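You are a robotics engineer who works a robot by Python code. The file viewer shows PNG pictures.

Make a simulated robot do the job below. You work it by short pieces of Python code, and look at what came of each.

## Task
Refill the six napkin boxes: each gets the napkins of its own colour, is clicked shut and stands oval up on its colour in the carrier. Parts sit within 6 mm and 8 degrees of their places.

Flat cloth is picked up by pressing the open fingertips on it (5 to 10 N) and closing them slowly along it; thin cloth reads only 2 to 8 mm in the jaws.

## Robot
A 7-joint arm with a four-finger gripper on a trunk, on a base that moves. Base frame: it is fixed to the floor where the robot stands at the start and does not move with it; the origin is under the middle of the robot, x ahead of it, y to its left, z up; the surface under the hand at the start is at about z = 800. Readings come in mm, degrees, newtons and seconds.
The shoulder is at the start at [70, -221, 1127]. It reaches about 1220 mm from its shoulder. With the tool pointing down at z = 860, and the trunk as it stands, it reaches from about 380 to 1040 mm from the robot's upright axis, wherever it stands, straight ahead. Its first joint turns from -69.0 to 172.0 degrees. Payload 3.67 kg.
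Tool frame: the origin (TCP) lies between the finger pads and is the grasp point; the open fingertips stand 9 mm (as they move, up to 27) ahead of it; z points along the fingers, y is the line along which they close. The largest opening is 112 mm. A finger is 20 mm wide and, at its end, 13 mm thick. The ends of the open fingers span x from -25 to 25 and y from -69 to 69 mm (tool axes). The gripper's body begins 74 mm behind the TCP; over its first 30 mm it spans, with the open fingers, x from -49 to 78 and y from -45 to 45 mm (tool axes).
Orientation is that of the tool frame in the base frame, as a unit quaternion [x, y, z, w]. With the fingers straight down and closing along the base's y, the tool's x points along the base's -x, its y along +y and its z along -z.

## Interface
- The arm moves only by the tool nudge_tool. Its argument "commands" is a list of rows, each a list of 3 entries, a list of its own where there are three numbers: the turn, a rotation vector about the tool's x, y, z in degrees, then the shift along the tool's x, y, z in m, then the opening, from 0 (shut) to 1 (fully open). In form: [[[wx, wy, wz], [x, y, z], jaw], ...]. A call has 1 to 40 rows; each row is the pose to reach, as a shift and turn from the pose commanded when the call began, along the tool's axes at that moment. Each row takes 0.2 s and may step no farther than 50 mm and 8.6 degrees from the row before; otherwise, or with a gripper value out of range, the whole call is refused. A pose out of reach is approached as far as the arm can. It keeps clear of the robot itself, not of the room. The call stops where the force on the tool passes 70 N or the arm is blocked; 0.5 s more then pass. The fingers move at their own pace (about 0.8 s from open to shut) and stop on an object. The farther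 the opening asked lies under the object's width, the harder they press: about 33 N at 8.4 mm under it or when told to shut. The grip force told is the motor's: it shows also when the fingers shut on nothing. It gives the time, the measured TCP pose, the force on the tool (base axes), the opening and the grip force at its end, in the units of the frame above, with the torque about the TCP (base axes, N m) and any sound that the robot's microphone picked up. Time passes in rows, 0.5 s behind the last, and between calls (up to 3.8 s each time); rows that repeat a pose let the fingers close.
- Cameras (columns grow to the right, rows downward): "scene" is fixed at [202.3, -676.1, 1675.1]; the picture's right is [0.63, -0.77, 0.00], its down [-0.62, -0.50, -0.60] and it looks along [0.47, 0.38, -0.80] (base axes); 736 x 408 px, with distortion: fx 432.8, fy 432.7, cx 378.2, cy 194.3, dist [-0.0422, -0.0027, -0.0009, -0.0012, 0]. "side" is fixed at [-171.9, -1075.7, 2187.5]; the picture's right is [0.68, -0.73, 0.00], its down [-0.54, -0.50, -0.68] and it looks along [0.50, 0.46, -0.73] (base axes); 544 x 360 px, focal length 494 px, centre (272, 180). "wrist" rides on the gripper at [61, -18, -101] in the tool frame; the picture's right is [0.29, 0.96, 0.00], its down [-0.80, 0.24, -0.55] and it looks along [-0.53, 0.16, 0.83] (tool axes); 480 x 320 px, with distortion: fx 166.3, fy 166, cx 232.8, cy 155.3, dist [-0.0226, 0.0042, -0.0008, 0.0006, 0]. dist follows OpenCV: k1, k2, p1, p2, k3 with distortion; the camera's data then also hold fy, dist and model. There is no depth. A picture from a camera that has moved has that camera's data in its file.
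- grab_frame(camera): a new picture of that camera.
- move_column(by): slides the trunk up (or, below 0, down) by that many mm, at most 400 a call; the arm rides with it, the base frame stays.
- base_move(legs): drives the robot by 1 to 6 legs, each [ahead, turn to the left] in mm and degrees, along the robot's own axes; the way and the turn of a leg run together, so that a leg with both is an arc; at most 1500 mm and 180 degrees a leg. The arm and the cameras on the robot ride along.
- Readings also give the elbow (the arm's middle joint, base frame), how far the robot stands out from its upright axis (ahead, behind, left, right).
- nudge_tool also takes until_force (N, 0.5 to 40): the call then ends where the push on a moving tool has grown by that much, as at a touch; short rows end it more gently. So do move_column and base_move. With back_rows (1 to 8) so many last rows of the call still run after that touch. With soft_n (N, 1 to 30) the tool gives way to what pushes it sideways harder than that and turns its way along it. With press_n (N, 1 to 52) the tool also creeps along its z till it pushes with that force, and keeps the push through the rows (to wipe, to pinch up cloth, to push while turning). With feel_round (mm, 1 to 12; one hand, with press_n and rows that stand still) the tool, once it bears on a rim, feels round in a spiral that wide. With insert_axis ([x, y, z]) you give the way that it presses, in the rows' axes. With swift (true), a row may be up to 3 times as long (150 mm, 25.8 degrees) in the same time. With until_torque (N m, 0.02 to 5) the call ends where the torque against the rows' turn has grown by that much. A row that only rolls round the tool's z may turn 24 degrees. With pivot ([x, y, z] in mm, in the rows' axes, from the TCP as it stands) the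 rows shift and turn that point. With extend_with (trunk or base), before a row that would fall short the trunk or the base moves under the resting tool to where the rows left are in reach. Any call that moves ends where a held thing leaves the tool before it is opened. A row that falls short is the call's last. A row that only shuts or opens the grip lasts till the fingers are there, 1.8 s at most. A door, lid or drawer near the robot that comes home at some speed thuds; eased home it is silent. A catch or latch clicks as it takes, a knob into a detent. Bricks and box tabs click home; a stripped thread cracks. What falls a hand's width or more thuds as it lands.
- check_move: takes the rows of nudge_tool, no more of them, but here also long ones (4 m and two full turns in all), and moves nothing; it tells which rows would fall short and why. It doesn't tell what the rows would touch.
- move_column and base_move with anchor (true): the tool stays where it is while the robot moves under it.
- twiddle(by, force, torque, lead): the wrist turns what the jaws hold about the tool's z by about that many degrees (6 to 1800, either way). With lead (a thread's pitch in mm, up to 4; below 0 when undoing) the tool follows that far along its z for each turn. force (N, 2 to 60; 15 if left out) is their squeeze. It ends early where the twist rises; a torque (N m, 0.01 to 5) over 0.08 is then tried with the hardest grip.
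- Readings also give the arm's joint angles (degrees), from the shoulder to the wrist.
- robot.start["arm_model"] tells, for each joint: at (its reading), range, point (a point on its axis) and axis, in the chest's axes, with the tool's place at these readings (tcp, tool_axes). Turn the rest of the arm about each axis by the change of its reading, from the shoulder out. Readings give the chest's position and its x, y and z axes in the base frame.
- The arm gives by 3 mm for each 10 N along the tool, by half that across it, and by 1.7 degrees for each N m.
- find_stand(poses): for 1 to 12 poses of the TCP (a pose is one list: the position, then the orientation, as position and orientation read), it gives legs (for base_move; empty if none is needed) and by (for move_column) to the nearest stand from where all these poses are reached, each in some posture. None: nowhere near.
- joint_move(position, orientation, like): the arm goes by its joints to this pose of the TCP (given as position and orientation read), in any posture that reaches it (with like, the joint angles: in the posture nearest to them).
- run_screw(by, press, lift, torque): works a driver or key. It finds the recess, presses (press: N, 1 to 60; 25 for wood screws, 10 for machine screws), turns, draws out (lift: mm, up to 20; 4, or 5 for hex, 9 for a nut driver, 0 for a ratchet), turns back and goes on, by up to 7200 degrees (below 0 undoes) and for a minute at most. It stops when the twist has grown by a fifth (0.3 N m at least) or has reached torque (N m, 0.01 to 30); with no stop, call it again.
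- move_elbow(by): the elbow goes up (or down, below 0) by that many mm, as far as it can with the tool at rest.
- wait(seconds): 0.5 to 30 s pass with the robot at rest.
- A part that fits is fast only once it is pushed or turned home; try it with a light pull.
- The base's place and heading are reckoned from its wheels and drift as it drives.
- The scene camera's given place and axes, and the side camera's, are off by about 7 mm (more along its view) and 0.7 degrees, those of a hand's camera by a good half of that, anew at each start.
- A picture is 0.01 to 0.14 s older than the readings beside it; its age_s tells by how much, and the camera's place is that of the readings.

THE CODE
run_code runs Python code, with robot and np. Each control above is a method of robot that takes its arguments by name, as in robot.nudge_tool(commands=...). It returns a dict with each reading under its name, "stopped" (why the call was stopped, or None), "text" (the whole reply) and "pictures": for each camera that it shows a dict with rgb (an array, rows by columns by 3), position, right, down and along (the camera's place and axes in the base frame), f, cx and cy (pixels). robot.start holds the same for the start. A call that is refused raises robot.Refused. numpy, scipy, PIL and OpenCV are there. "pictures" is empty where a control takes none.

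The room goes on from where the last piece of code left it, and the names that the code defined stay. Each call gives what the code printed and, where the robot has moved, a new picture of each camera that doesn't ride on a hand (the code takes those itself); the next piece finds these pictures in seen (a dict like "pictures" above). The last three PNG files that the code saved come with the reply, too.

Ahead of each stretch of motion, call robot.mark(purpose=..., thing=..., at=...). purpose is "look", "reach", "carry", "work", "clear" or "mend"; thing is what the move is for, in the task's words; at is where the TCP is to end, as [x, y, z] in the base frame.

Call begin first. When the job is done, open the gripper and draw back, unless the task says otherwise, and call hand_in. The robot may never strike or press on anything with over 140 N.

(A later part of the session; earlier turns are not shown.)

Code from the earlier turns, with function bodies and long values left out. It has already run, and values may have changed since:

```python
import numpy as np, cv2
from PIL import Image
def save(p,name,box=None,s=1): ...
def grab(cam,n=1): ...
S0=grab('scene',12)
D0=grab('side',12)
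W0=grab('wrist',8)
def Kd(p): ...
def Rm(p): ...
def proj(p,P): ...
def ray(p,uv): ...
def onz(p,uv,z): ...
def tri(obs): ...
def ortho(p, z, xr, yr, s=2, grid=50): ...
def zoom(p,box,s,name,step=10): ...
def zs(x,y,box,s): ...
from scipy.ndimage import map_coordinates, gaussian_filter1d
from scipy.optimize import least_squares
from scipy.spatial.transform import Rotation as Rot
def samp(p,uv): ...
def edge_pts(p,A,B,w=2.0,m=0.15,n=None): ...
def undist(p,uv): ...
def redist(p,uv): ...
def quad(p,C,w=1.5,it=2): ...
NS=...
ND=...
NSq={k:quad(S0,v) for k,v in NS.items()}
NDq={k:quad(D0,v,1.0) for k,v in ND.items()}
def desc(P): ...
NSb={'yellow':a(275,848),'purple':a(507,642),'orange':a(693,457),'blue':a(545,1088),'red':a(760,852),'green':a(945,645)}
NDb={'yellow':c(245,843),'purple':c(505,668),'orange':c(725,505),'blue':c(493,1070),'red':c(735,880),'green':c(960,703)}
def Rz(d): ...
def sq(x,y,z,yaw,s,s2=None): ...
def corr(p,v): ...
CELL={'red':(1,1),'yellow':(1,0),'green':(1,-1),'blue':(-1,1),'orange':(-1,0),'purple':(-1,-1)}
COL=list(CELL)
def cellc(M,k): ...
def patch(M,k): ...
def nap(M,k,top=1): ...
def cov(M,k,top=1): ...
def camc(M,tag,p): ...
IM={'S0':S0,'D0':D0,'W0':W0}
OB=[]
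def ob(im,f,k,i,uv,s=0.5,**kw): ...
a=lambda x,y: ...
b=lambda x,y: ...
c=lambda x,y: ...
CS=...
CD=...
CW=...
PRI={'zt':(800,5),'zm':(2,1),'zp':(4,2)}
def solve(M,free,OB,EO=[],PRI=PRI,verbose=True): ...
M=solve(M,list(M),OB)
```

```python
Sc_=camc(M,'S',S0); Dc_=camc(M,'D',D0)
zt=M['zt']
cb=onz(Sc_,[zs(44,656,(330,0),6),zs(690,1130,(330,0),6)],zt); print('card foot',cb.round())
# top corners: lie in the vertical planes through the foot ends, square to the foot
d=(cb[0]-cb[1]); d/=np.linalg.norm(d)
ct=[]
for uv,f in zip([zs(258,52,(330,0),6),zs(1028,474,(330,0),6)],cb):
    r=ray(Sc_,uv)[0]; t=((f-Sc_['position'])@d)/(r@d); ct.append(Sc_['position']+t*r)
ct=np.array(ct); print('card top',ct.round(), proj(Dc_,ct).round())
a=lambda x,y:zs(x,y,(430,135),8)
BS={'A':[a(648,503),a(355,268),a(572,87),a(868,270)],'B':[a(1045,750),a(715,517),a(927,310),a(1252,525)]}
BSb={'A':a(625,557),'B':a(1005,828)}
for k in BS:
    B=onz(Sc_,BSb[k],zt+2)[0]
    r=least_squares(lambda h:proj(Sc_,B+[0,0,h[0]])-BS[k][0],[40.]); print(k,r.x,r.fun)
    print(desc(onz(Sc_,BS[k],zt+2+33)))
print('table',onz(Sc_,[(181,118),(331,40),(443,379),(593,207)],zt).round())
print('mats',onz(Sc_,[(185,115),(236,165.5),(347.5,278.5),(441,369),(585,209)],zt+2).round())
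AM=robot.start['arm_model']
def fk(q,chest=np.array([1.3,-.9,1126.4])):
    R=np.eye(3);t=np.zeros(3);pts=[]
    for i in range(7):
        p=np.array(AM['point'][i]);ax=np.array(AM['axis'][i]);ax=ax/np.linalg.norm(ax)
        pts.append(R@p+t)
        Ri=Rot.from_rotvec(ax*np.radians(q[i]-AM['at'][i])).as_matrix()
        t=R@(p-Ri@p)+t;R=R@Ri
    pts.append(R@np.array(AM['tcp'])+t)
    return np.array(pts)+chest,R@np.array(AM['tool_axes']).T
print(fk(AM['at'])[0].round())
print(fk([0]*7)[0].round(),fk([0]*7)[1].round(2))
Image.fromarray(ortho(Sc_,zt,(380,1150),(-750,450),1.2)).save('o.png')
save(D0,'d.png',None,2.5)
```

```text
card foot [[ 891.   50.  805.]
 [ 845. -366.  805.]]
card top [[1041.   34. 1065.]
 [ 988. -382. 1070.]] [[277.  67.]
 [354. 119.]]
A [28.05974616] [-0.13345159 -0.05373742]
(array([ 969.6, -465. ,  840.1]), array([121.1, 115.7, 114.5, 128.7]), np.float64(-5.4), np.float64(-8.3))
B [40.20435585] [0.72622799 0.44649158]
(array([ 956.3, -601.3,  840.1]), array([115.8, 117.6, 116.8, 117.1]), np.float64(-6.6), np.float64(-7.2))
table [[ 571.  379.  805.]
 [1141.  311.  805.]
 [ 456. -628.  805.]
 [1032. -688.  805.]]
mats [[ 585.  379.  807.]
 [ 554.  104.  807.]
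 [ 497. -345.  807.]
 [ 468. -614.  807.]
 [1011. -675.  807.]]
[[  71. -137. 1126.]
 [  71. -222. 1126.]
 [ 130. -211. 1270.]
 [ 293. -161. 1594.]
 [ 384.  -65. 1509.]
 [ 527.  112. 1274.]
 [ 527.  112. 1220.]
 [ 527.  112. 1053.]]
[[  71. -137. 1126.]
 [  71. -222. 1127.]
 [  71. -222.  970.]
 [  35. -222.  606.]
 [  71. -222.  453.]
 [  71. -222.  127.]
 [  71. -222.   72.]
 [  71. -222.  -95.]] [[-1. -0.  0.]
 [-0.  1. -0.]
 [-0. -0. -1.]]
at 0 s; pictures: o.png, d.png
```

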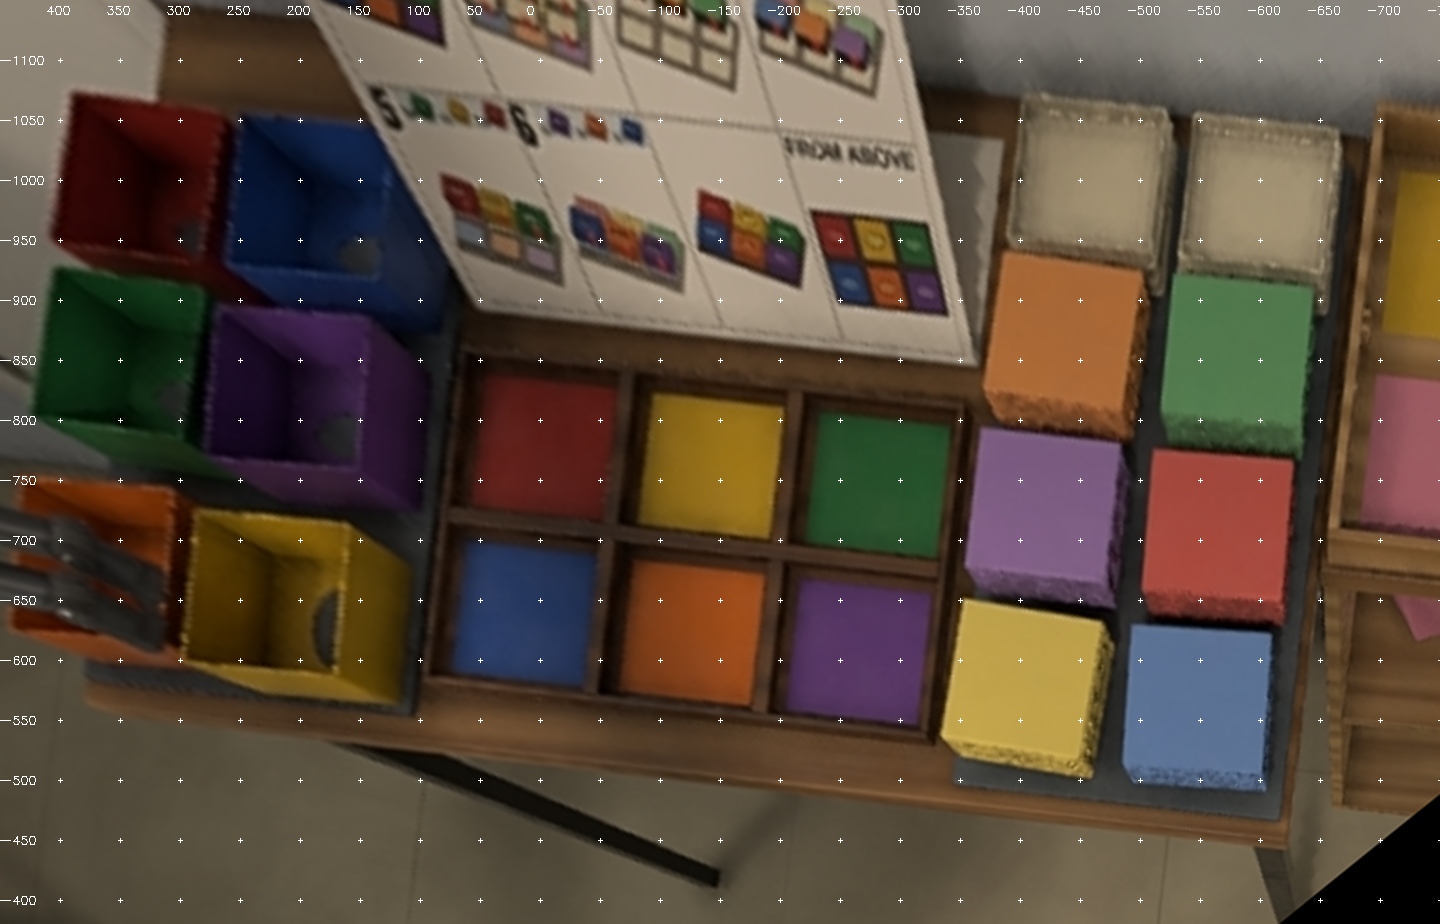

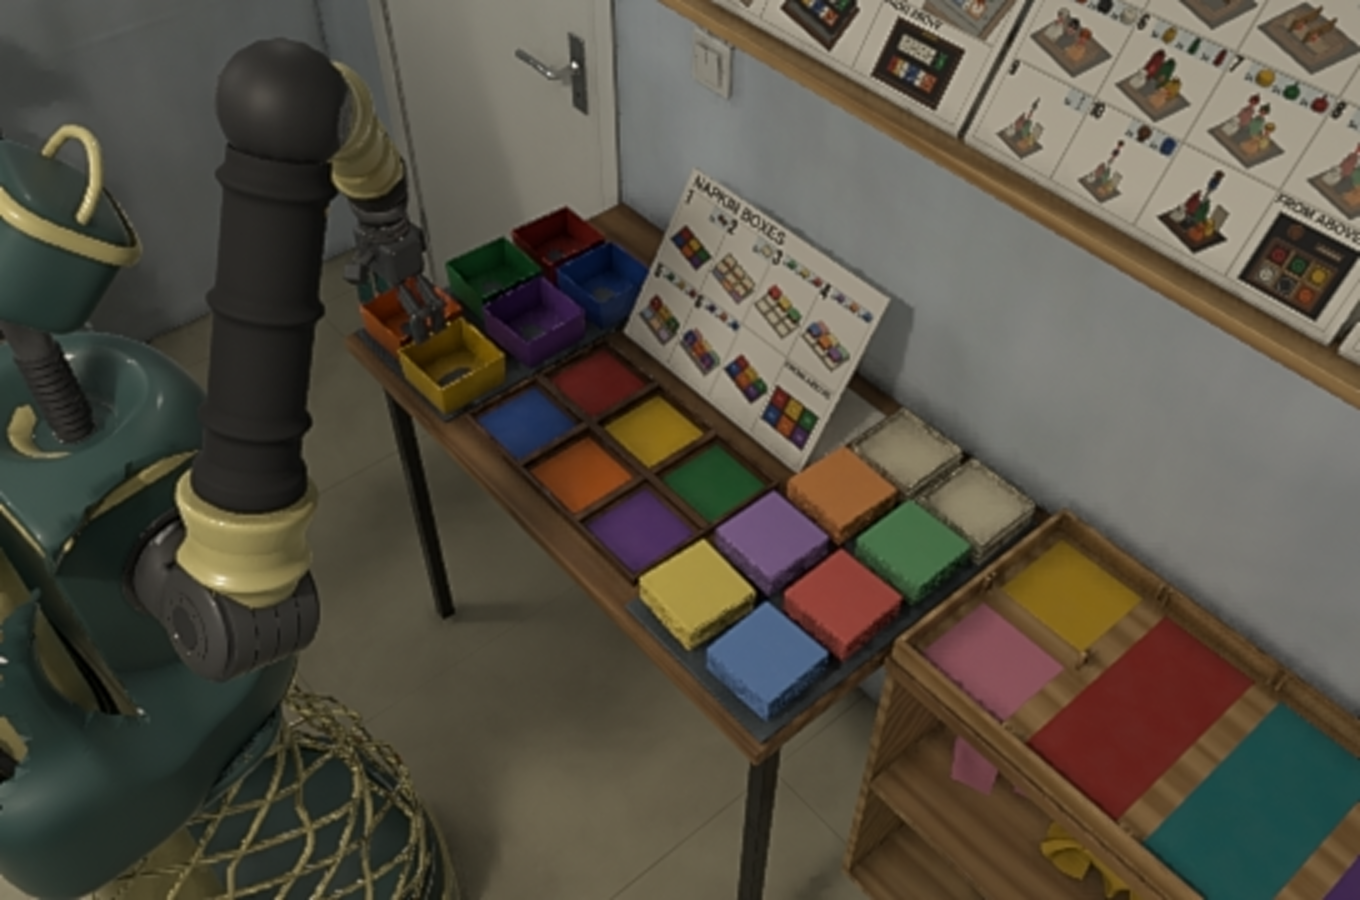

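```python
from scipy.spatial.transform import Slerp
ST={'r':robot.start,'jaw':1.0}
LOG=[]
def cur():
    r=ST['r']; return np.array(r['position'],float),Rot.from_quat(r['orientation']).as_matrix()
RD=np.diag([-1.,1,-1])
def down(yaw): return Rz(yaw)@RD
def rv(ax,d): ax=np.array(ax,float); return Rot.from_rotvec(ax/np.linalg.norm(ax)*np.radians(d)).as_matrix()
def path(wps,v=40,w=7.0,blend=35,start=None,ease=2.5,vend=None):
    """wps: list of (pos,R,jaw_mm). Smooth path with rounded corners -> list of (pos,R,jaw)"""
    p0,R0=start[:2] if start else cur(); j0=start[2] if start else ST['jaw']*112
    W=[(p0,R0,j0)]
    for p,R,j in wps: W.append((np.array(p,float),W[-1][1] if R is None else R,W[-1][2] if j is None else j))
    P=[];Q=[];J=[]
    for (pa,Ra,ja),(pb,Rb,jb) in zip(W,W[1:]):
        dr=Rot.from_matrix(Ra.T@Rb).as_rotvec(); L=max(np.linalg.norm(pb-pa),np.degrees(np.linalg.norm(dr))*v/w,1)
        n=int(np.ceil(L)); t=np.arange(n)/n
        P.append(pa+t[:,None]*(pb-pa)); Q.append((Rot.from_matrix(Ra)*Rot.from_rotvec(t[:,None]*dr)).as_quat()); J.append(ja+t*(jb-ja))
    P=np.vstack(P+[W[-1][0]]); Q=np.vstack(Q+[Rot.from_matrix(W[-1][1]).as_quat()]); J=np.r_[np.concatenate(J),W[-1][2]]
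    for i in range(1,len(Q)):
        if Q[i]@Q[i-1]<0: Q[i]=-Q[i]
    X=np.c_[P,Q,J]; N=len(X); Y=X.copy()
    for i in range(N):
        h=int(min(blend,i,N-1-i)); Y[i]=X[i-h:i+h+1].mean(0)
    L=N-1
    n=max(1,int(np.ceil(L/v+ease)))
    # eased timing
    tt=np.linspace(0,n,2000); e=min(ease,n/2) if ease else 1e-6
    sp=np.minimum(1,np.minimum((tt+.3)/e,(n-tt+.15)/e)); s=np.cumsum(sp); s=(s-s[0])/(s[-1]-s[0])*L
    out=[]
    for k in range(1,n+1):
        x=np.interp(k,tt,s); y=np.array([np.interp(x,np.arange(N),Y[:,c]) for c in range(8)])
        out.append((y[:3],Rot.from_quat(y[3:7]).as_matrix(),y[7]))
    return out
def rows(pl,ref=None):
    p0,R0=ref or cur()
    return [[np.degrees(Rot.from_matrix(R0.T@R).as_rotvec()).round(3).tolist(),(R0.T@(p-p0)/1000).round(5).tolist(),float(np.clip(j/112,0,1))] for p,R,j in pl]
def show(r):
    p=np.array(r['position']);R=Rot.from_quat(r['orientation']).as_matrix()
    print('t',r['t'],'p',p,'z',R[:,2].round(3),'yaw',round(np.degrees(np.arctan2(-R[0,1],R[1,1])),1),'F',r['force'],'T',r['wrist_torque'],'w',r['gripper_width'],'g',r['grip_force'],'stop:',r['stopped'])
    known={'stopped','text','t','position','orientation','force','wrist_torque','gripper_width','grip_force','joint angles','elbow','trunk travel left (down, up)','robot x, y, heading','stands out','chest position','chest axes','pictures'}
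    ex={k:v for k,v in r.items() if k not in known}
    if ex: print('   ',ex)
def run(pl,ref=None,**kw):
    rw=rows(pl,ref); assert len(rw)<=40,len(rw)
    r=robot.nudge_tool(commands=rw,**kw); ST['r']=r; ST['jaw']=rw[-1][2]; LOG.append({k:v for k,v in r.items() if k!='pictures'}); show(r); return r
def go(wps,v=40,w=7.,blend=35,ease=2.5,ref=None,**kw):
    st=None if ref is None else (ref[0],ref[1],ST['jaw']*112)
    return run(path(wps,v,w,blend,st,ease),ref,**kw)
def chk(wps,**kw):
    pl=path(wps,**kw); k=int(np.ceil(len(pl)/40)); pl=pl[::-1][::k][::-1]
    return robot.check_move(commands=rows(pl))['text']
TY=-6.5
print(chk([((640,-230,985),down(TY),None),((810,-470,925),None,None),((970,-465,890),None,None),((970,-465,850),None,None),((956,-601,840),None,None)]))
robot.mark(purpose='reach',thing='base of a napkin box',at=[970,-465,850])
r=go([((640,-230,985),down(TY),None)])
print(r['text'])
IM['W1']=grab('wrist',6); IM['S1']=grab('scene',6)
save(IM['W1'],'w.png',None,3)
```

```text
every row is in reach
t 2.9 p [ 640.5 -229.3  983.8] z [-0.006  0.002 -1.   ] yaw -6.3 F [-0.2, -0.3, 0.2] T [0.0, 0.0, 0.0] w 111.9 g 0.0 stop: None
    {"joints allow a turn about the tool's z of": [150.0, -230.0]}
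t: 2.9
position: [640.5, -229.3, 983.8]
orientation: [0.055, 0.998, 0.001, -0.003]
force: [-0.2, -0.3, 0.2]
wrist_torque: [0.0, 0.0, 0.0]
gripper_width: 111.9
grip_force: 0.0
joint angles: [152.0, 17.1, 11.0, 118.2, -31.7, -40.7, 33.6]
elbow: [334.9, -367.4, 1551.4]
joints allow a turn about the tool's z of: [150.0, -230.0]
trunk travel left (down, up): [-575.0, 265.0]
robot x, y, heading: [0.7, 0.5, 0.2]
stands out: [711.0, 280.0, 300.0, 447.0]
chest position: [1.1, -1.0, 1126.5]
chest axes: [[1.0, 0.0, 0.0], [0.0, 1.0, 0.0001], [0.0, -0.0001, 1.0]]
at 3 s; pictures: scene, side, w.png
```

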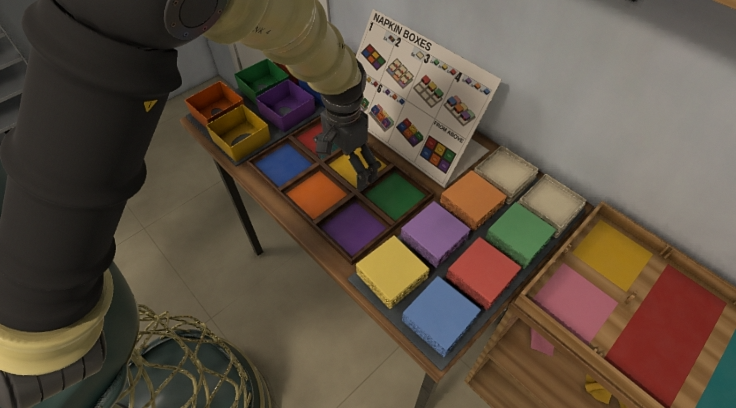

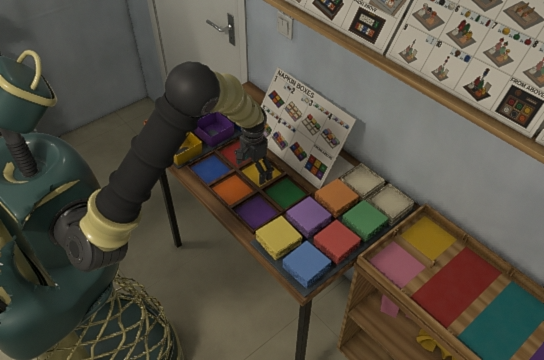

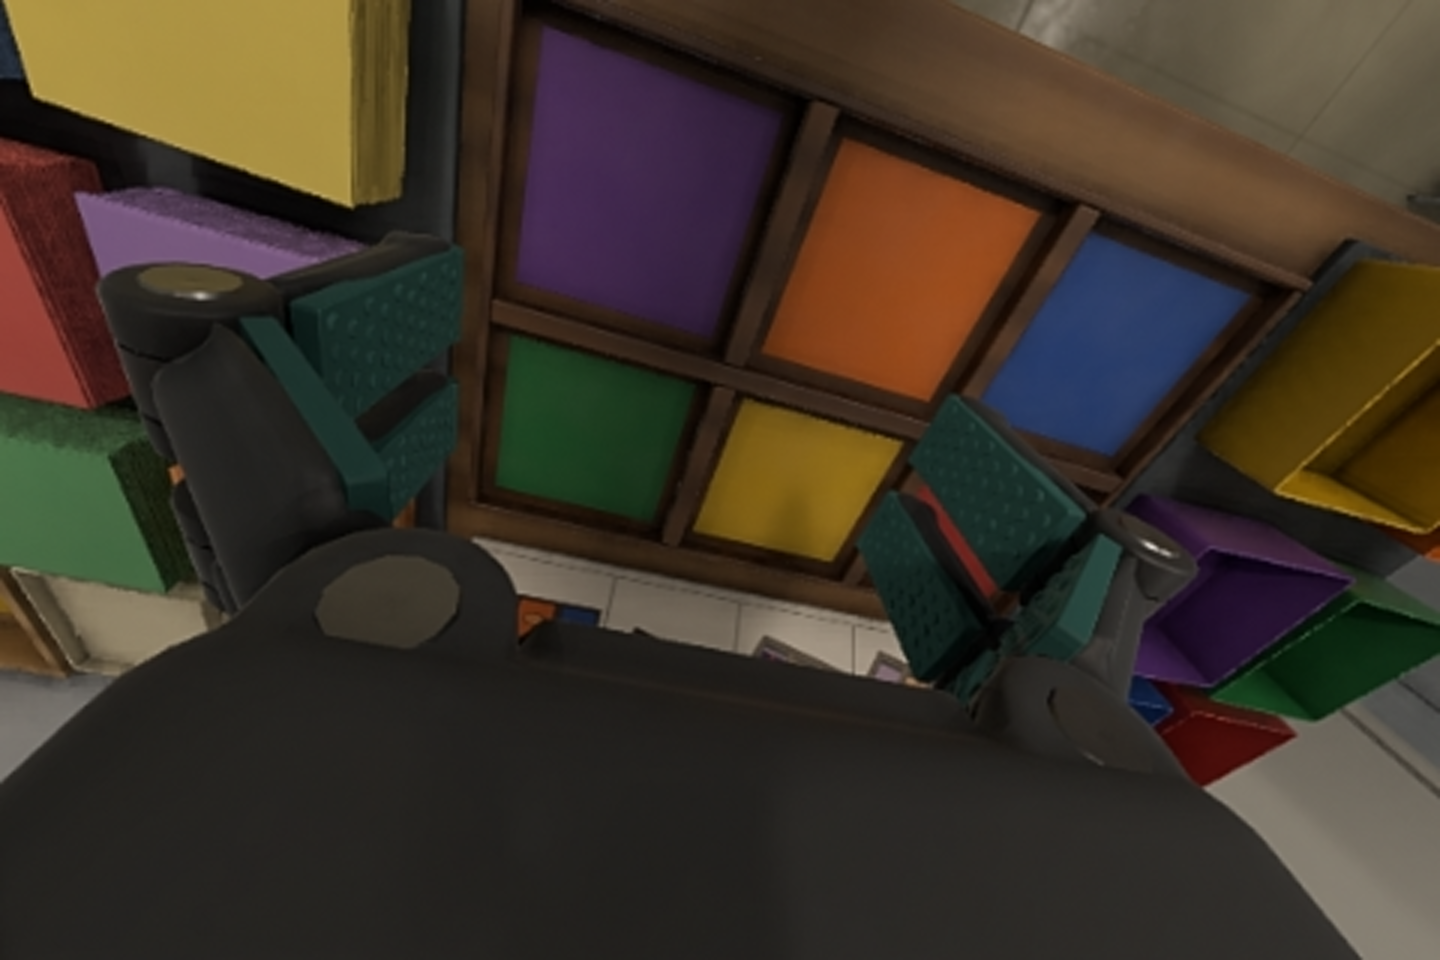

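```python
r=go([((765,-450,935),down(TY),None)])
print(r['joint angles'],r['elbow'])
IM['W2']=grab('wrist',6); IM['S2']=grab('scene',4)
save(IM['W2'],'w.png',None,3)
```

```text
t 5.8 p [ 765.4 -450.5  937.8] z [ 0.004 -0.    -1.   ] yaw -6.3 F [0.8, 0.1, -0.5] T [0.01, -0.01, 0.0] w 111.9 g 0.1 stop: None
    {"joints allow a turn about the tool's z of": [230.0, -200.0]}
[140.7, 30.8, 4.7, 94.7, -36.0, -49.0, 14.8] [379.8, -485.2, 1449.8]
at 6 s; pictures: scene, side, w.png
```

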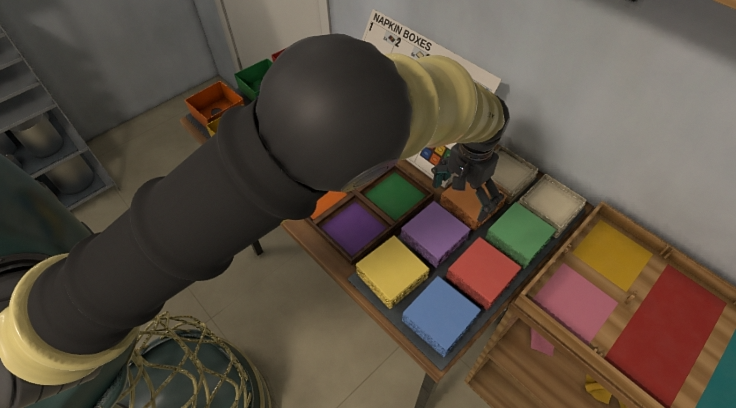

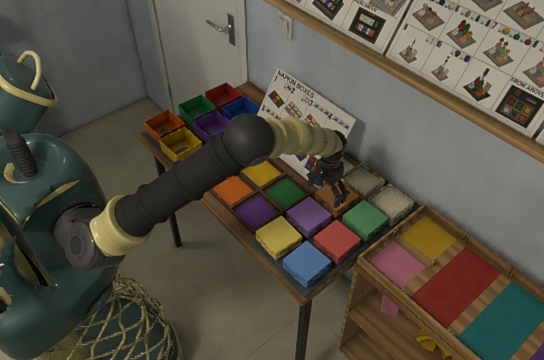

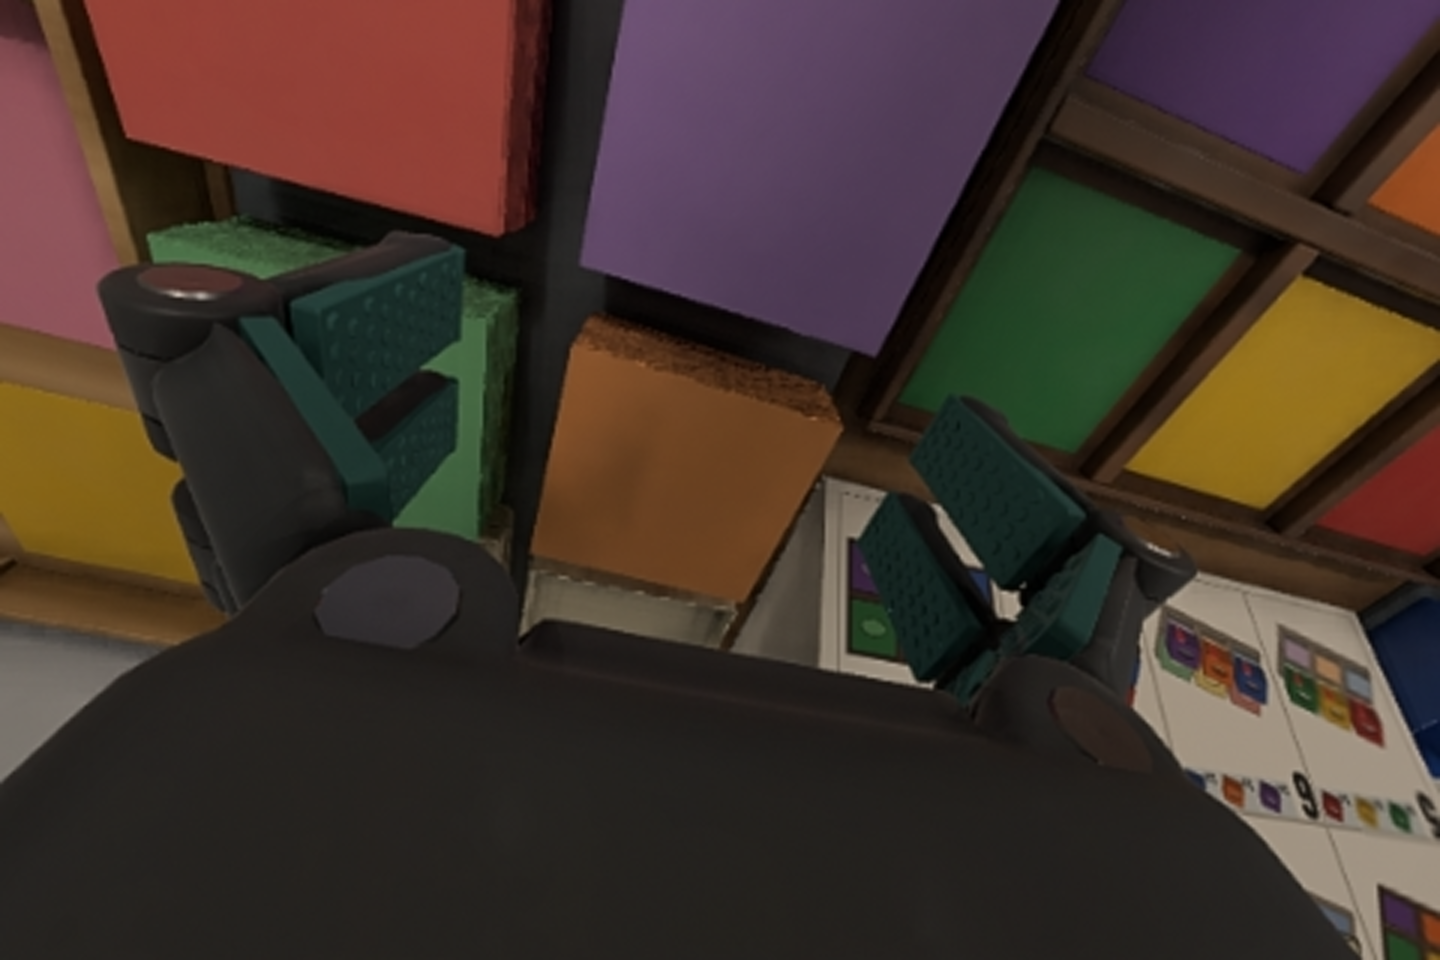

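```python
GM=np.zeros((320,480),np.uint8)
poly=np.array([(0,775),(115,670),(210,620),(165,500),(165,465),(140,450),(92,285),(120,258),(200,255),(285,270),(385,228),(440,230),(470,250),(468,345),(455,365),(465,385),(463,450),(400,520),(470,535),(520,580),(525,620),(545,612),(900,672),(852,540),(885,485),(912,485),(903,460),(945,390),(990,395),(1095,500),(1160,512),(1203,565),(1190,590),(1155,615),(1135,700),(1200,778),(1290,850),(1375,960),(0,960)])/3
cv2.fillPoly(GM,[poly.astype(np.int32)],1); GM=cv2.dilate(GM,np.ones((5,5),np.uint8))
MASK={'W0':GM,'W1':GM,'W2':GM}
m=np.zeros((408,736),np.uint8); m[:125,:228]=1; MASK['S0']=m
m=np.zeros((360,544),np.uint8); m[:140,:180]=1; MASK['D0']=m
M.update(Hw=14.,Si=127.)
def occl(M,naps=COL,covs=COL):
    B=[]  # (centre, yaw, half sizes)
    z0=M['zt']+M['zm']
    for k in naps: B.append((np.array([M['n_'+k+'_x'],M['n_'+k+'_y'],z0+M['Hn']/2]),M['n_'+k+'_a'],np.array([M['Sn'],M['Sn'],M['Hn']])/2,'n_'+k))
    for k in covs: B.append((np.array([M['c_'+k+'_x'],M['c_'+k+'_y'],z0+M['Hc']/2]),M['c_'+k+'_a'],np.array([M['Sc'],M['Sc'],M['Hc']])/2,'c_'+k))
    c=np.array([M['cx'],M['cy'],M['zt']+M['Hw']/2]); R=Rz(M['cyaw']); t=(M['P']-M['Si'])/2; P=M['P']
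    for i,tt in ((-P+t/2,t/2),(0,t),(P-t/2,t/2)): B.append((c+R@[i,0,0],M['cyaw'],np.array([tt,1.5*P,M['Hw']/2]),'wall'))
    for j,tt in ((-1.5*P+t/2,t/2),(-.5*P,t),(.5*P,t),(1.5*P-t/2,t/2)): B.append((c+R@[0,j,0],M['cyaw'],np.array([P,tt,M['Hw']/2]),'wall'))
    return B
def hidden(C,P,B,own=None,grow=2.5):
    h=np.zeros(len(P),bool)
    for c,yaw,hs,name in B:
        g=-1.0 if name==own else grow
        R=Rz(yaw); o=(C-c)@R; d=(P-C)@R; d[np.abs(d)<1e-9]=1e-9
        t1=(-hs-g-o)/d;t2=(hs+g-o)/d
        tn=np.minimum(t1,t2).max(1);tf=np.maximum(t1,t2).min(1)
        h|=(tn<tf)&(tn<1)&(tf>0)
    return h
def find_edge(M,im,f,B=(),own=None,w=2.5,m=0.08,gmin=2.5,lin=False,grow=2.5):
    p=camc(M,im,IM[im]); A,Bb=f(M)
    t=np.linspace(m,1-m,60); P=A+t[:,None]*(Bb-A)
    cz=(P-p['position'])@Rm(p).T
    ok=(cz[:,2]>20)&(np.hypot(cz[:,0],cz[:,1])<2.0*cz[:,2])
    uv=proj(p,P); H,W=p['rgb'].shape[:2]
    ok&=(uv[:,0]>4)&(uv[:,0]<W-5)&(uv[:,1]>4)&(uv[:,1]<H-5)
    ok&=~hidden(p['position'],P,B,own,grow)
    if im in MASK and ok.any():
        ii=np.clip(uv.round().astype(int),0,[W-1,H-1]); ok&=MASK[im][ii[:,1],ii[:,0]]==0
    if ok.sum()<6: return None
    d=np.gradient(uv,axis=0); L=np.linalg.norm(d,axis=1); d/=L[:,None]; nn=np.c_[-d[:,1],d[:,0]]
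    uv,nn,d=uv[ok],nn[ok],d[ok]; npx=L[ok].sum()
    ss=np.arange(-w-2,w+2.01,.1)
    v=sum(samp(p,uv[:,None]+ss[None,:,None]*nn[:,None]+e*d[:,None]) for e in(-1,0,1))/3
    if lin: v=255*(v/255)**2.2*2
    g=np.linalg.norm(gaussian_filter1d(v,6,axis=1,order=1),axis=2)*10
    g[:,np.abs(ss)>w]=0; k=g.argmax(1); good=(g.max(1)>gmin)&(np.abs(ss[k])<w-.15)
    if good.sum()<5: return None
    e=(uv+ss[k][:,None]*nn)[good]
    n=int(np.clip(npx/6,3,10)); idx=np.array_split(np.arange(len(e)),min(n,len(e)))
    K,dd=Kd(p); en=cv2.undistortPointsIter(e.reshape(-1,1,2),K,dd,None,None,(3,50,1e-9)).reshape(-1,2)
    pts=np.array([np.r_[en[i].mean(0),1] for i in idx])
    return pts,e
def seg(fn,k,i,j=None,**kw):
    j=(i+1)%4 if j is None else j
    return lambda M:fn(M,k,**kw)[[i,j]]
def vseg(fn,k,i): return lambda M:np.array([fn(M,k,top=0)[i],fn(M,k,top=1)[i]])
DBG={}
def collect(M,ims,w=2.5,naps=COL,covs=COL,patches=COL,lin=False):
    EO=[];B=occl(M,naps,covs)
    for im in ims:
        DBG[im]=[]; C=camc(M,im,IM[im])['position']
        def add(f,own,s,**kw):
            r=find_edge(M,im,f,B,own,w=w if im[0]=='W' else min(w,1.5),lin=lin,**kw)
            if r: EO.append((im,f,r[0],s)); DBG[im].append(r[1])
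        for k in patches:
            for i in range(4): add(seg(patch,k,i),None,.3,grow=1.5)
        for k in naps:
            q=nap(M,k); 
            for i in range(4):
                mid=(q[i]+q[(i+1)%4])/2; facing=(mid-q.mean(0))@(C-mid)>0
                add(seg(nap,k,i),'n_'+k,.8 if facing else .3)
        for k in covs:
            q=cov(M,k); fc=[((q[i]+q[(i+1)%4])/2-q.mean(0))@(C-q[i])>0 for i in range(4)]
            for i in range(4):
                add(seg(cov,k,i,top=0) if fc[i] else seg(cov,k,i),'c_'+k,.5)
                if fc[i]!=fc[i-1]: add(vseg(cov,k,i),'c_'+k,.5)
    return EO
def overlay(M,im,name,s=3,box=None,polys=None,pts=True,gam=.75):
    p=camc(M,im,IM[im]); H,W=p['rgb'].shape[:2]; box=box or (0,0,W,H)
    o=cv2.resize(p['rgb'][box[1]:box[3],box[0]:box[2]],None,fx=s,fy=s,interpolation=cv2.INTER_CUBIC); o=(255*(o/255.)**gam).astype(np.uint8)
    T=lambda uv:((uv-box[:2]+.5)*s-.5)
    if polys is None: polys=[f(M,k) for f in (patch,nap,cov) for k in COL]
    for q in polys:
        for i in range(len(q)):
            P=q[i]+np.linspace(0,1,12)[:,None]*(q[(i+1)%len(q)]-q[i]); cz=(P-p['position'])@Rm(p).T
            ok=(cz[:,2]>20)&(np.hypot(cz[:,0],cz[:,1])<2.0*cz[:,2])
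            if ok.sum()>1: cv2.polylines(o,[(T(proj(p,P[ok]))*16).astype(np.int32)],False,(255,255,255),1,cv2.LINE_AA,4)
    if pts:
        for e in DBG.get(im,[]):
            for u in T(e)[::2]: cv2.circle(o,tuple(u.round().astype(int)),1,(0,255,255),-1)
    Image.fromarray(o).save(name)
PRI['zt']=(800,8)
FREE=[k for k in M if k not in('Hw','Si')]
OBw=[(a_,b_,c_,d_*2) for a_,b_,c_,d_ in OB]
for w in (5,3,2):
    EO=collect(M,['W0','W1','W2','S0','D0'],w); M=solve(M,FREE,OBw,EO,verbose=w==2)
overlay(M,'W1','a.png');overlay(M,'W2','b.png')
```

```text
rms 0.84 1473
zt=806.9±4.4, cx=679.5±2.0, cy=-139.3±1.7, cyaw=-6.2±0.0, P=139.5±0.1, Sp=109.1±0.1, zp=3.0±1.0, Sn=110.1±0.1, Hn=54.7±0.4, Sc=117.5±0.2, Hc=58.8±0.3, zm=2.3±0.9, n_yellow_x=548.8±1.9, n_yellow_y=-421.5±1.6, n_yellow_a=-9.2±0.2, n_purple_x=684.2±1.9, n_purple_y=-438.8±1.6, n_purple_a=-6.4±0.1, n_orange_x=820.9±2.0, n_orange_y=-453.9±1.7, n_orange_a=-8.2±0.2, n_blue_x=534.4±1.9, n_blue_y=-558.6±1.6, n_blue_a=-3.5±0.3, n_red_x=669.5±1.9, n_red_y=-572.8±1.7, n_red_a=-4.4±0.2, n_green_x=807.1±2.0, n_green_y=-588.8±1.7, n_green_a=-5.8±0.3, c_yellow_x=612.7±2.0, c_yellow_y=163.9±1.7, c_yellow_a=-5.4±0.2, c_purple_x=772.3±2.1, c_purple_y=148.0±1.8, c_purple_a=-3.7±0.4, c_blue_x=918.5±2.2, c_blue_y=131.6±1.9, c_blue_a=-7.7±0.5, c_orange_x=638.8±2.1, c_orange_y=298.6±2.0, c_orange_a=-5.1±0.7, c_green_x=798.3±2.2, c_green_y=276.7±1.9, c_green_a=-8.3±0.5, c_red_x=932.4±2.3, c_red_y=261.0±2.0, c_red_a=-8.1±0.8, S0=-7.0±1.9, S1=1.8±2.7, S2=-0.5±3.7, S3=0.4±0.1, S4=-0.0±0.1, S5=-0.5±0.0, D0=-7.2±3.2, D1=6.3±3.9, D2=-7.6±3.8, D3=-0.0±0.1, D4=0.1±0.1, D5=-0.4±0.1, W0=-4.0±1.7, W1=-10.8±2.7, W2=-7.1±3.8, W3=0.5±0.0, W4=0.4±0.0, W5=0.0±0.0
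at 6 s; pictures: a.png, b.png
```

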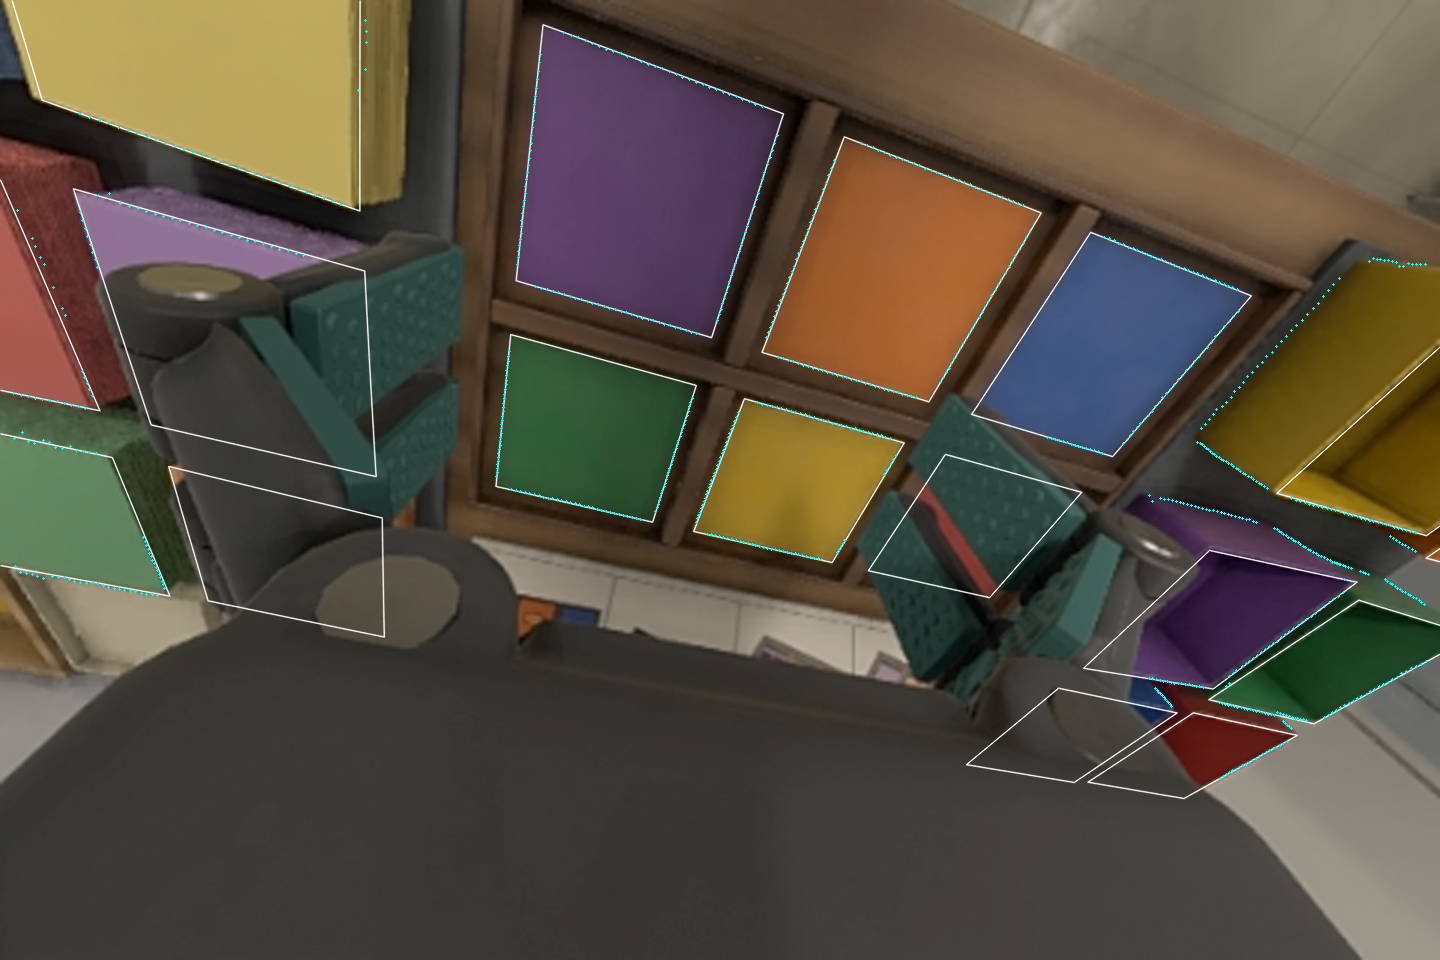

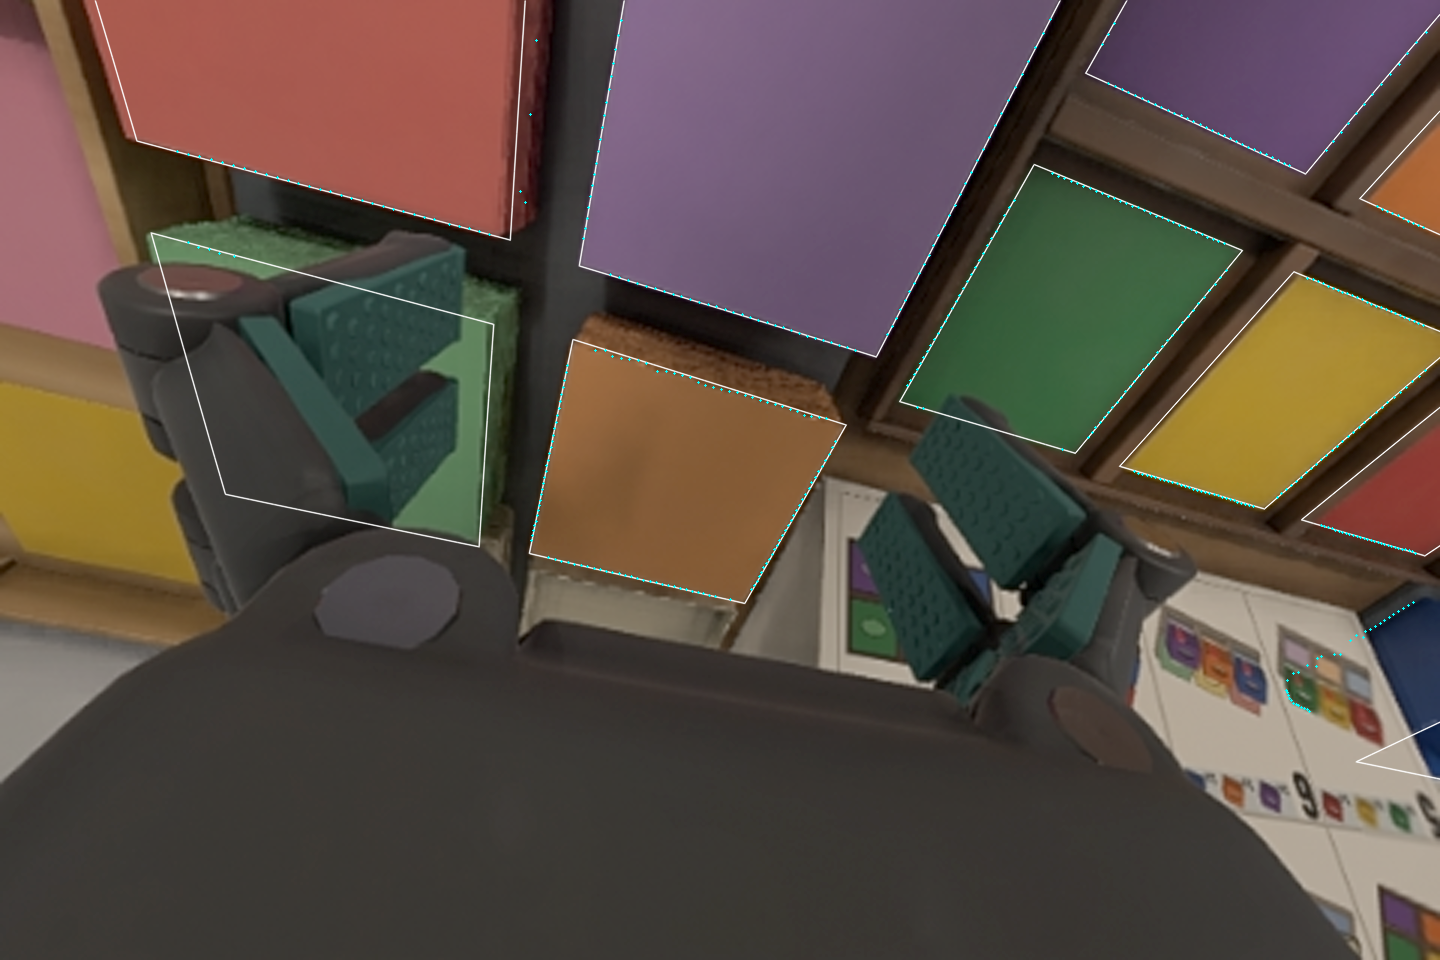

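```python
RS={'W0':robot.start,'W1':LOG[0],'W2':LOG[1]}
for im,r in RS.items():
    R=Rot.from_quat(r['orientation']).as_matrix(); p=IM[im]
    print(im,((p['position']-r['position'])@R).round(1),(Rm(p)@R).round(3).tolist())
def camc(M,tag,p):
    v=np.array([M[tag[0]+str(i)] for i in range(6)])
    if tag+'_0' in M: v=v+[M[tag+'_'+str(i)] for i in range(6)]
    return corr(p,v)
def addim(im,s=(1.0,.2)):
    for i in range(6): M[im+'_'+str(i)]=0.; PRI[im+'_'+str(i)]=(0,s[0] if i<3 else s[1])
for im in RS: addim(im)
w3=lambda x,y:zs(x,y,(0,0),3)
OB=OBw
for k,i,uv in [('yellow',2,w3(353,207)),('yellow',3,w3(33,96)),('purple',0,w3(76,193)),('red',2,w3(91,408)),('green',2,w3(163,591)),('green',1,w3(108,454))]: ob('W1',nap,k,i,uv)
for k,i,uv in [('yellow',2,w3(401,197))]: ob('W1',nap,k,i,uv,top=0)
for k,i,uv in [('red',2,w3(502,236)),('red',3,w3(126,137)),('purple',2,w3(876,357)),('purple',3,w3(582,264)),('orange',0,w3(571,346)),('orange',1,w3(842,426)),('orange',2,w3(742,603)),('orange',3,w3(532,554)),('green',0,w3(148,236))]: ob('W2',nap,k,i,uv)
for k,i,uv in [('red',2,w3(533,215)),('orange',0,w3(592,316)),('orange',1,w3(823,386)),('green',1,w3(519,292))]: ob('W2',nap,k,i,uv,top=0)
for k,i,uv in [('purple',0,w3(543,26)),('purple',1,w3(783,113)),('purple',2,w3(712,337)),('purple',3,w3(516,281)),('orange',0,w3(844,138)),('orange',1,w3(1041,213)),('orange',2,w3(929,402)),('orange',3,w3(763,352)),('blue',2,w3(1112,456)),('yellow',2,w3(832,563)),('yellow',3,w3(694,531)),('green',2,w3(653,522)),('green',3,w3(496,486))]: ob('W1',patch,k,i,uv)
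for k,i,uv in [('purple',2,w3(1305,174)),('purple',3,w3(1087,73)),('green',0,w3(1032,167)),('green',1,w3(1241,250)),('green',2,w3(1075,453)),('green',3,w3(900,401)),('yellow',2,w3(1265,509)),('yellow',3,w3(1123,467))]: ob('W2',patch,k,i,uv)
FREE=[k for k in M if k not in('Hw','Si')]
M=solve(M,FREE,OB)
for w in (1.5,):
    EO=collect(M,['W0','W1','W2','S0','D0'],w); M=solve(M,FREE,OB,EO)
overlay(M,'W1','a.png');overlay(M,'W2','b.png')
```

```text
W0 [  61.4  -18.5 -103.3] [[0.29, 0.957, -0.001], [-0.797, 0.241, -0.554], [-0.529, 0.162, 0.833]]
W1 [  60.3  -18.2 -102.2] [[0.287, 0.958, 0.002], [-0.797, 0.239, -0.555], [-0.532, 0.158, 0.832]]
W2 [  60.   -17.6 -101.8] [[0.287, 0.958, -0.002], [-0.798, 0.238, -0.555], [-0.531, 0.16, 0.832]]
rms 0.67 405
zt=814.7±4.2, cx=694.1±3.4, cy=-130.8±2.7, cyaw=-6.4±0.2, P=140.5±0.6, Sp=109.3±0.5, zp=-8.4±1.9, Sn=110.1±0.5, Hn=41.0±1.0, Sc=118.0±0.8, Hc=51.9±1.8, zm=3.1±1.4, n_yellow_x=560.8±3.1, n_yellow_y=-417.0±2.4, n_yellow_a=-9.5±0.3, n_purple_x=697.9±3.2, n_purple_y=-431.9±2.5, n_purple_a=-6.6±0.4, n_orange_x=836.5±3.5, n_orange_y=-448.1±2.6, n_orange_a=-8.2±0.3, n_blue_x=545.8±3.1, n_blue_y=-554.1±2.5, n_blue_a=-3.7±0.5, n_red_x=681.3±3.2, n_red_y=-570.3±2.6, n_red_a=-4.6±0.3, n_green_x=819.8±3.5, n_green_y=-585.3±2.8, n_green_a=-5.6±0.4, c_yellow_x=624.2±3.6, c_yellow_y=169.2±3.0, c_yellow_a=-5.0±0.6, c_purple_x=783.8±4.1, c_purple_y=152.2±3.3, c_purple_a=-5.0±0.8, c_blue_x=932.1±4.6, c_blue_y=135.5±3.9, c_blue_a=-5.3±1.0, c_orange_x=650.1±4.1, c_orange_y=304.3±3.6, c_orange_a=-4.7±0.9, c_green_x=810.6±4.5, c_green_y=283.4±4.0, c_green_a=-7.7±1.1, c_red_x=946.5±4.8, c_red_y=269.3±4.3, c_red_a=-7.6±1.1, S0=-0.8±3.3, S1=-2.5±3.6, S2=2.6±4.2, S3=0.7±0.2, S4=-0.2±0.2, S5=-0.2±0.2, D0=1.7±4.5, D1=0.5±4.4, D2=-9.6±6.2, D3=0.0±0.2, D4=-0.1±0.2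, D5=-0.1±0.2, W0=0.0±2.3, W1=-1.3±2.5, W2=2.9±4.0, W3=0.2±0.2, W4=0.3±0.2, W5=0.3±0.2, W0_0=-0.4±1.0, W0_1=0.1±0.9, W0_2=0.1±0.9, W0_3=-0.1±0.2, W0_4=0.1±0.2, W0_5=-0.0±0.2, W1_0=0.6±0.9, W1_1=-0.1±0.8, W1_2=-0.0±0.7, W1_3=0.0±0.2, W1_4=0.1±0.1, W1_5=0.0±0.1, W2_0=-0.2±0.9, W2_1=-0.3±0.9, W2_2=0.0±0.8, W2_3=0.1±0.2, W2_4=-0.1±0.1, W2_5=0.1±0.1
rms 0.77 1472
zt=813.3±3.8, cx=693.1±3.0, cy=-133.1±2.5, cyaw=-6.2±0.1, P=140.1±0.3, Sp=109.4±0.3, zp=-5.8±1.4, Sn=109.9±0.3, Hn=46.0±0.5, Sc=118.1±0.4, Hc=52.5±0.4, zm=3.0±1.3, n_yellow_x=561.3±2.7, n_yellow_y=-418.1±2.3, n_yellow_a=-9.2±0.2, n_purple_x=697.7±2.9, n_purple_y=-433.3±2.4, n_purple_a=-6.5±0.2, n_orange_x=834.9±3.0, n_orange_y=-448.6±2.5, n_orange_a=-8.1±0.2, n_blue_x=546.9±2.7, n_blue_y=-555.0±2.3, n_blue_a=-3.5±0.3, n_red_x=682.7±2.9, n_red_y=-570.5±2.4, n_red_a=-4.5±0.2, n_green_x=820.1±3.0, n_green_y=-584.8±2.6, n_green_a=-5.5±0.3, c_yellow_x=624.3±3.2, c_yellow_y=168.7±2.8, c_yellow_a=-4.9±0.3, c_purple_x=783.1±3.3, c_purple_y=152.2±2.9, c_purple_a=-4.4±0.4, c_blue_x=930.9±3.5, c_blue_y=136.1±3.0, c_blue_a=-6.6±0.6, c_orange_x=649.4±3.4, c_orange_y=303.4±3.1, c_orange_a=-4.2±0.7, c_green_x=809.8±3.5, c_green_y=281.5±3.1, c_green_a=-8.4±0.5, c_red_x=945.2±3.7, c_red_y=267.4±3.3, c_red_a=-8.5±0.8, S0=-0.4±2.4, S1=-4.9±2.5, S2=4.8±3.6, S3=0.6±0.1, S4=-0.2±0.1, S5=-0.5±0.1, D0=0.4±3.4, D1=2.6±3.4, D2=-4.6±4.5, D3=0.1±0.1, D4=0.0±0.1, D5=-0.4±0.1, W0=-0.6±2.3, W1=-0.7±2.2, W2=2.2±3.7, W3=0.3±0.1, W4=0.2±0.1, W5=0.0±0.1, W0_0=0.3±0.9, W0_1=0.1±0.9, W0_2=1.6±1.0, W0_3=0.1±0.1, W0_4=-0.1±0.1, W0_5=-0.0±0.1, W1_0=-0.5±0.6, W1_1=-0.5±0.7, W1_2=-0.7±0.7, W1_3=-0.0±0.1, W1_4=0.2±0.1, W1_5=0.1±0.1, W2_0=0.1±0.9, W2_1=0.2±0.8, W2_2=-0.3±0.8, W2_3=0.0±0.1, W2_4=-0.0±0.1, W2_5=-0.0±0.1
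at 6 s; pictures: a.png, b.png
```

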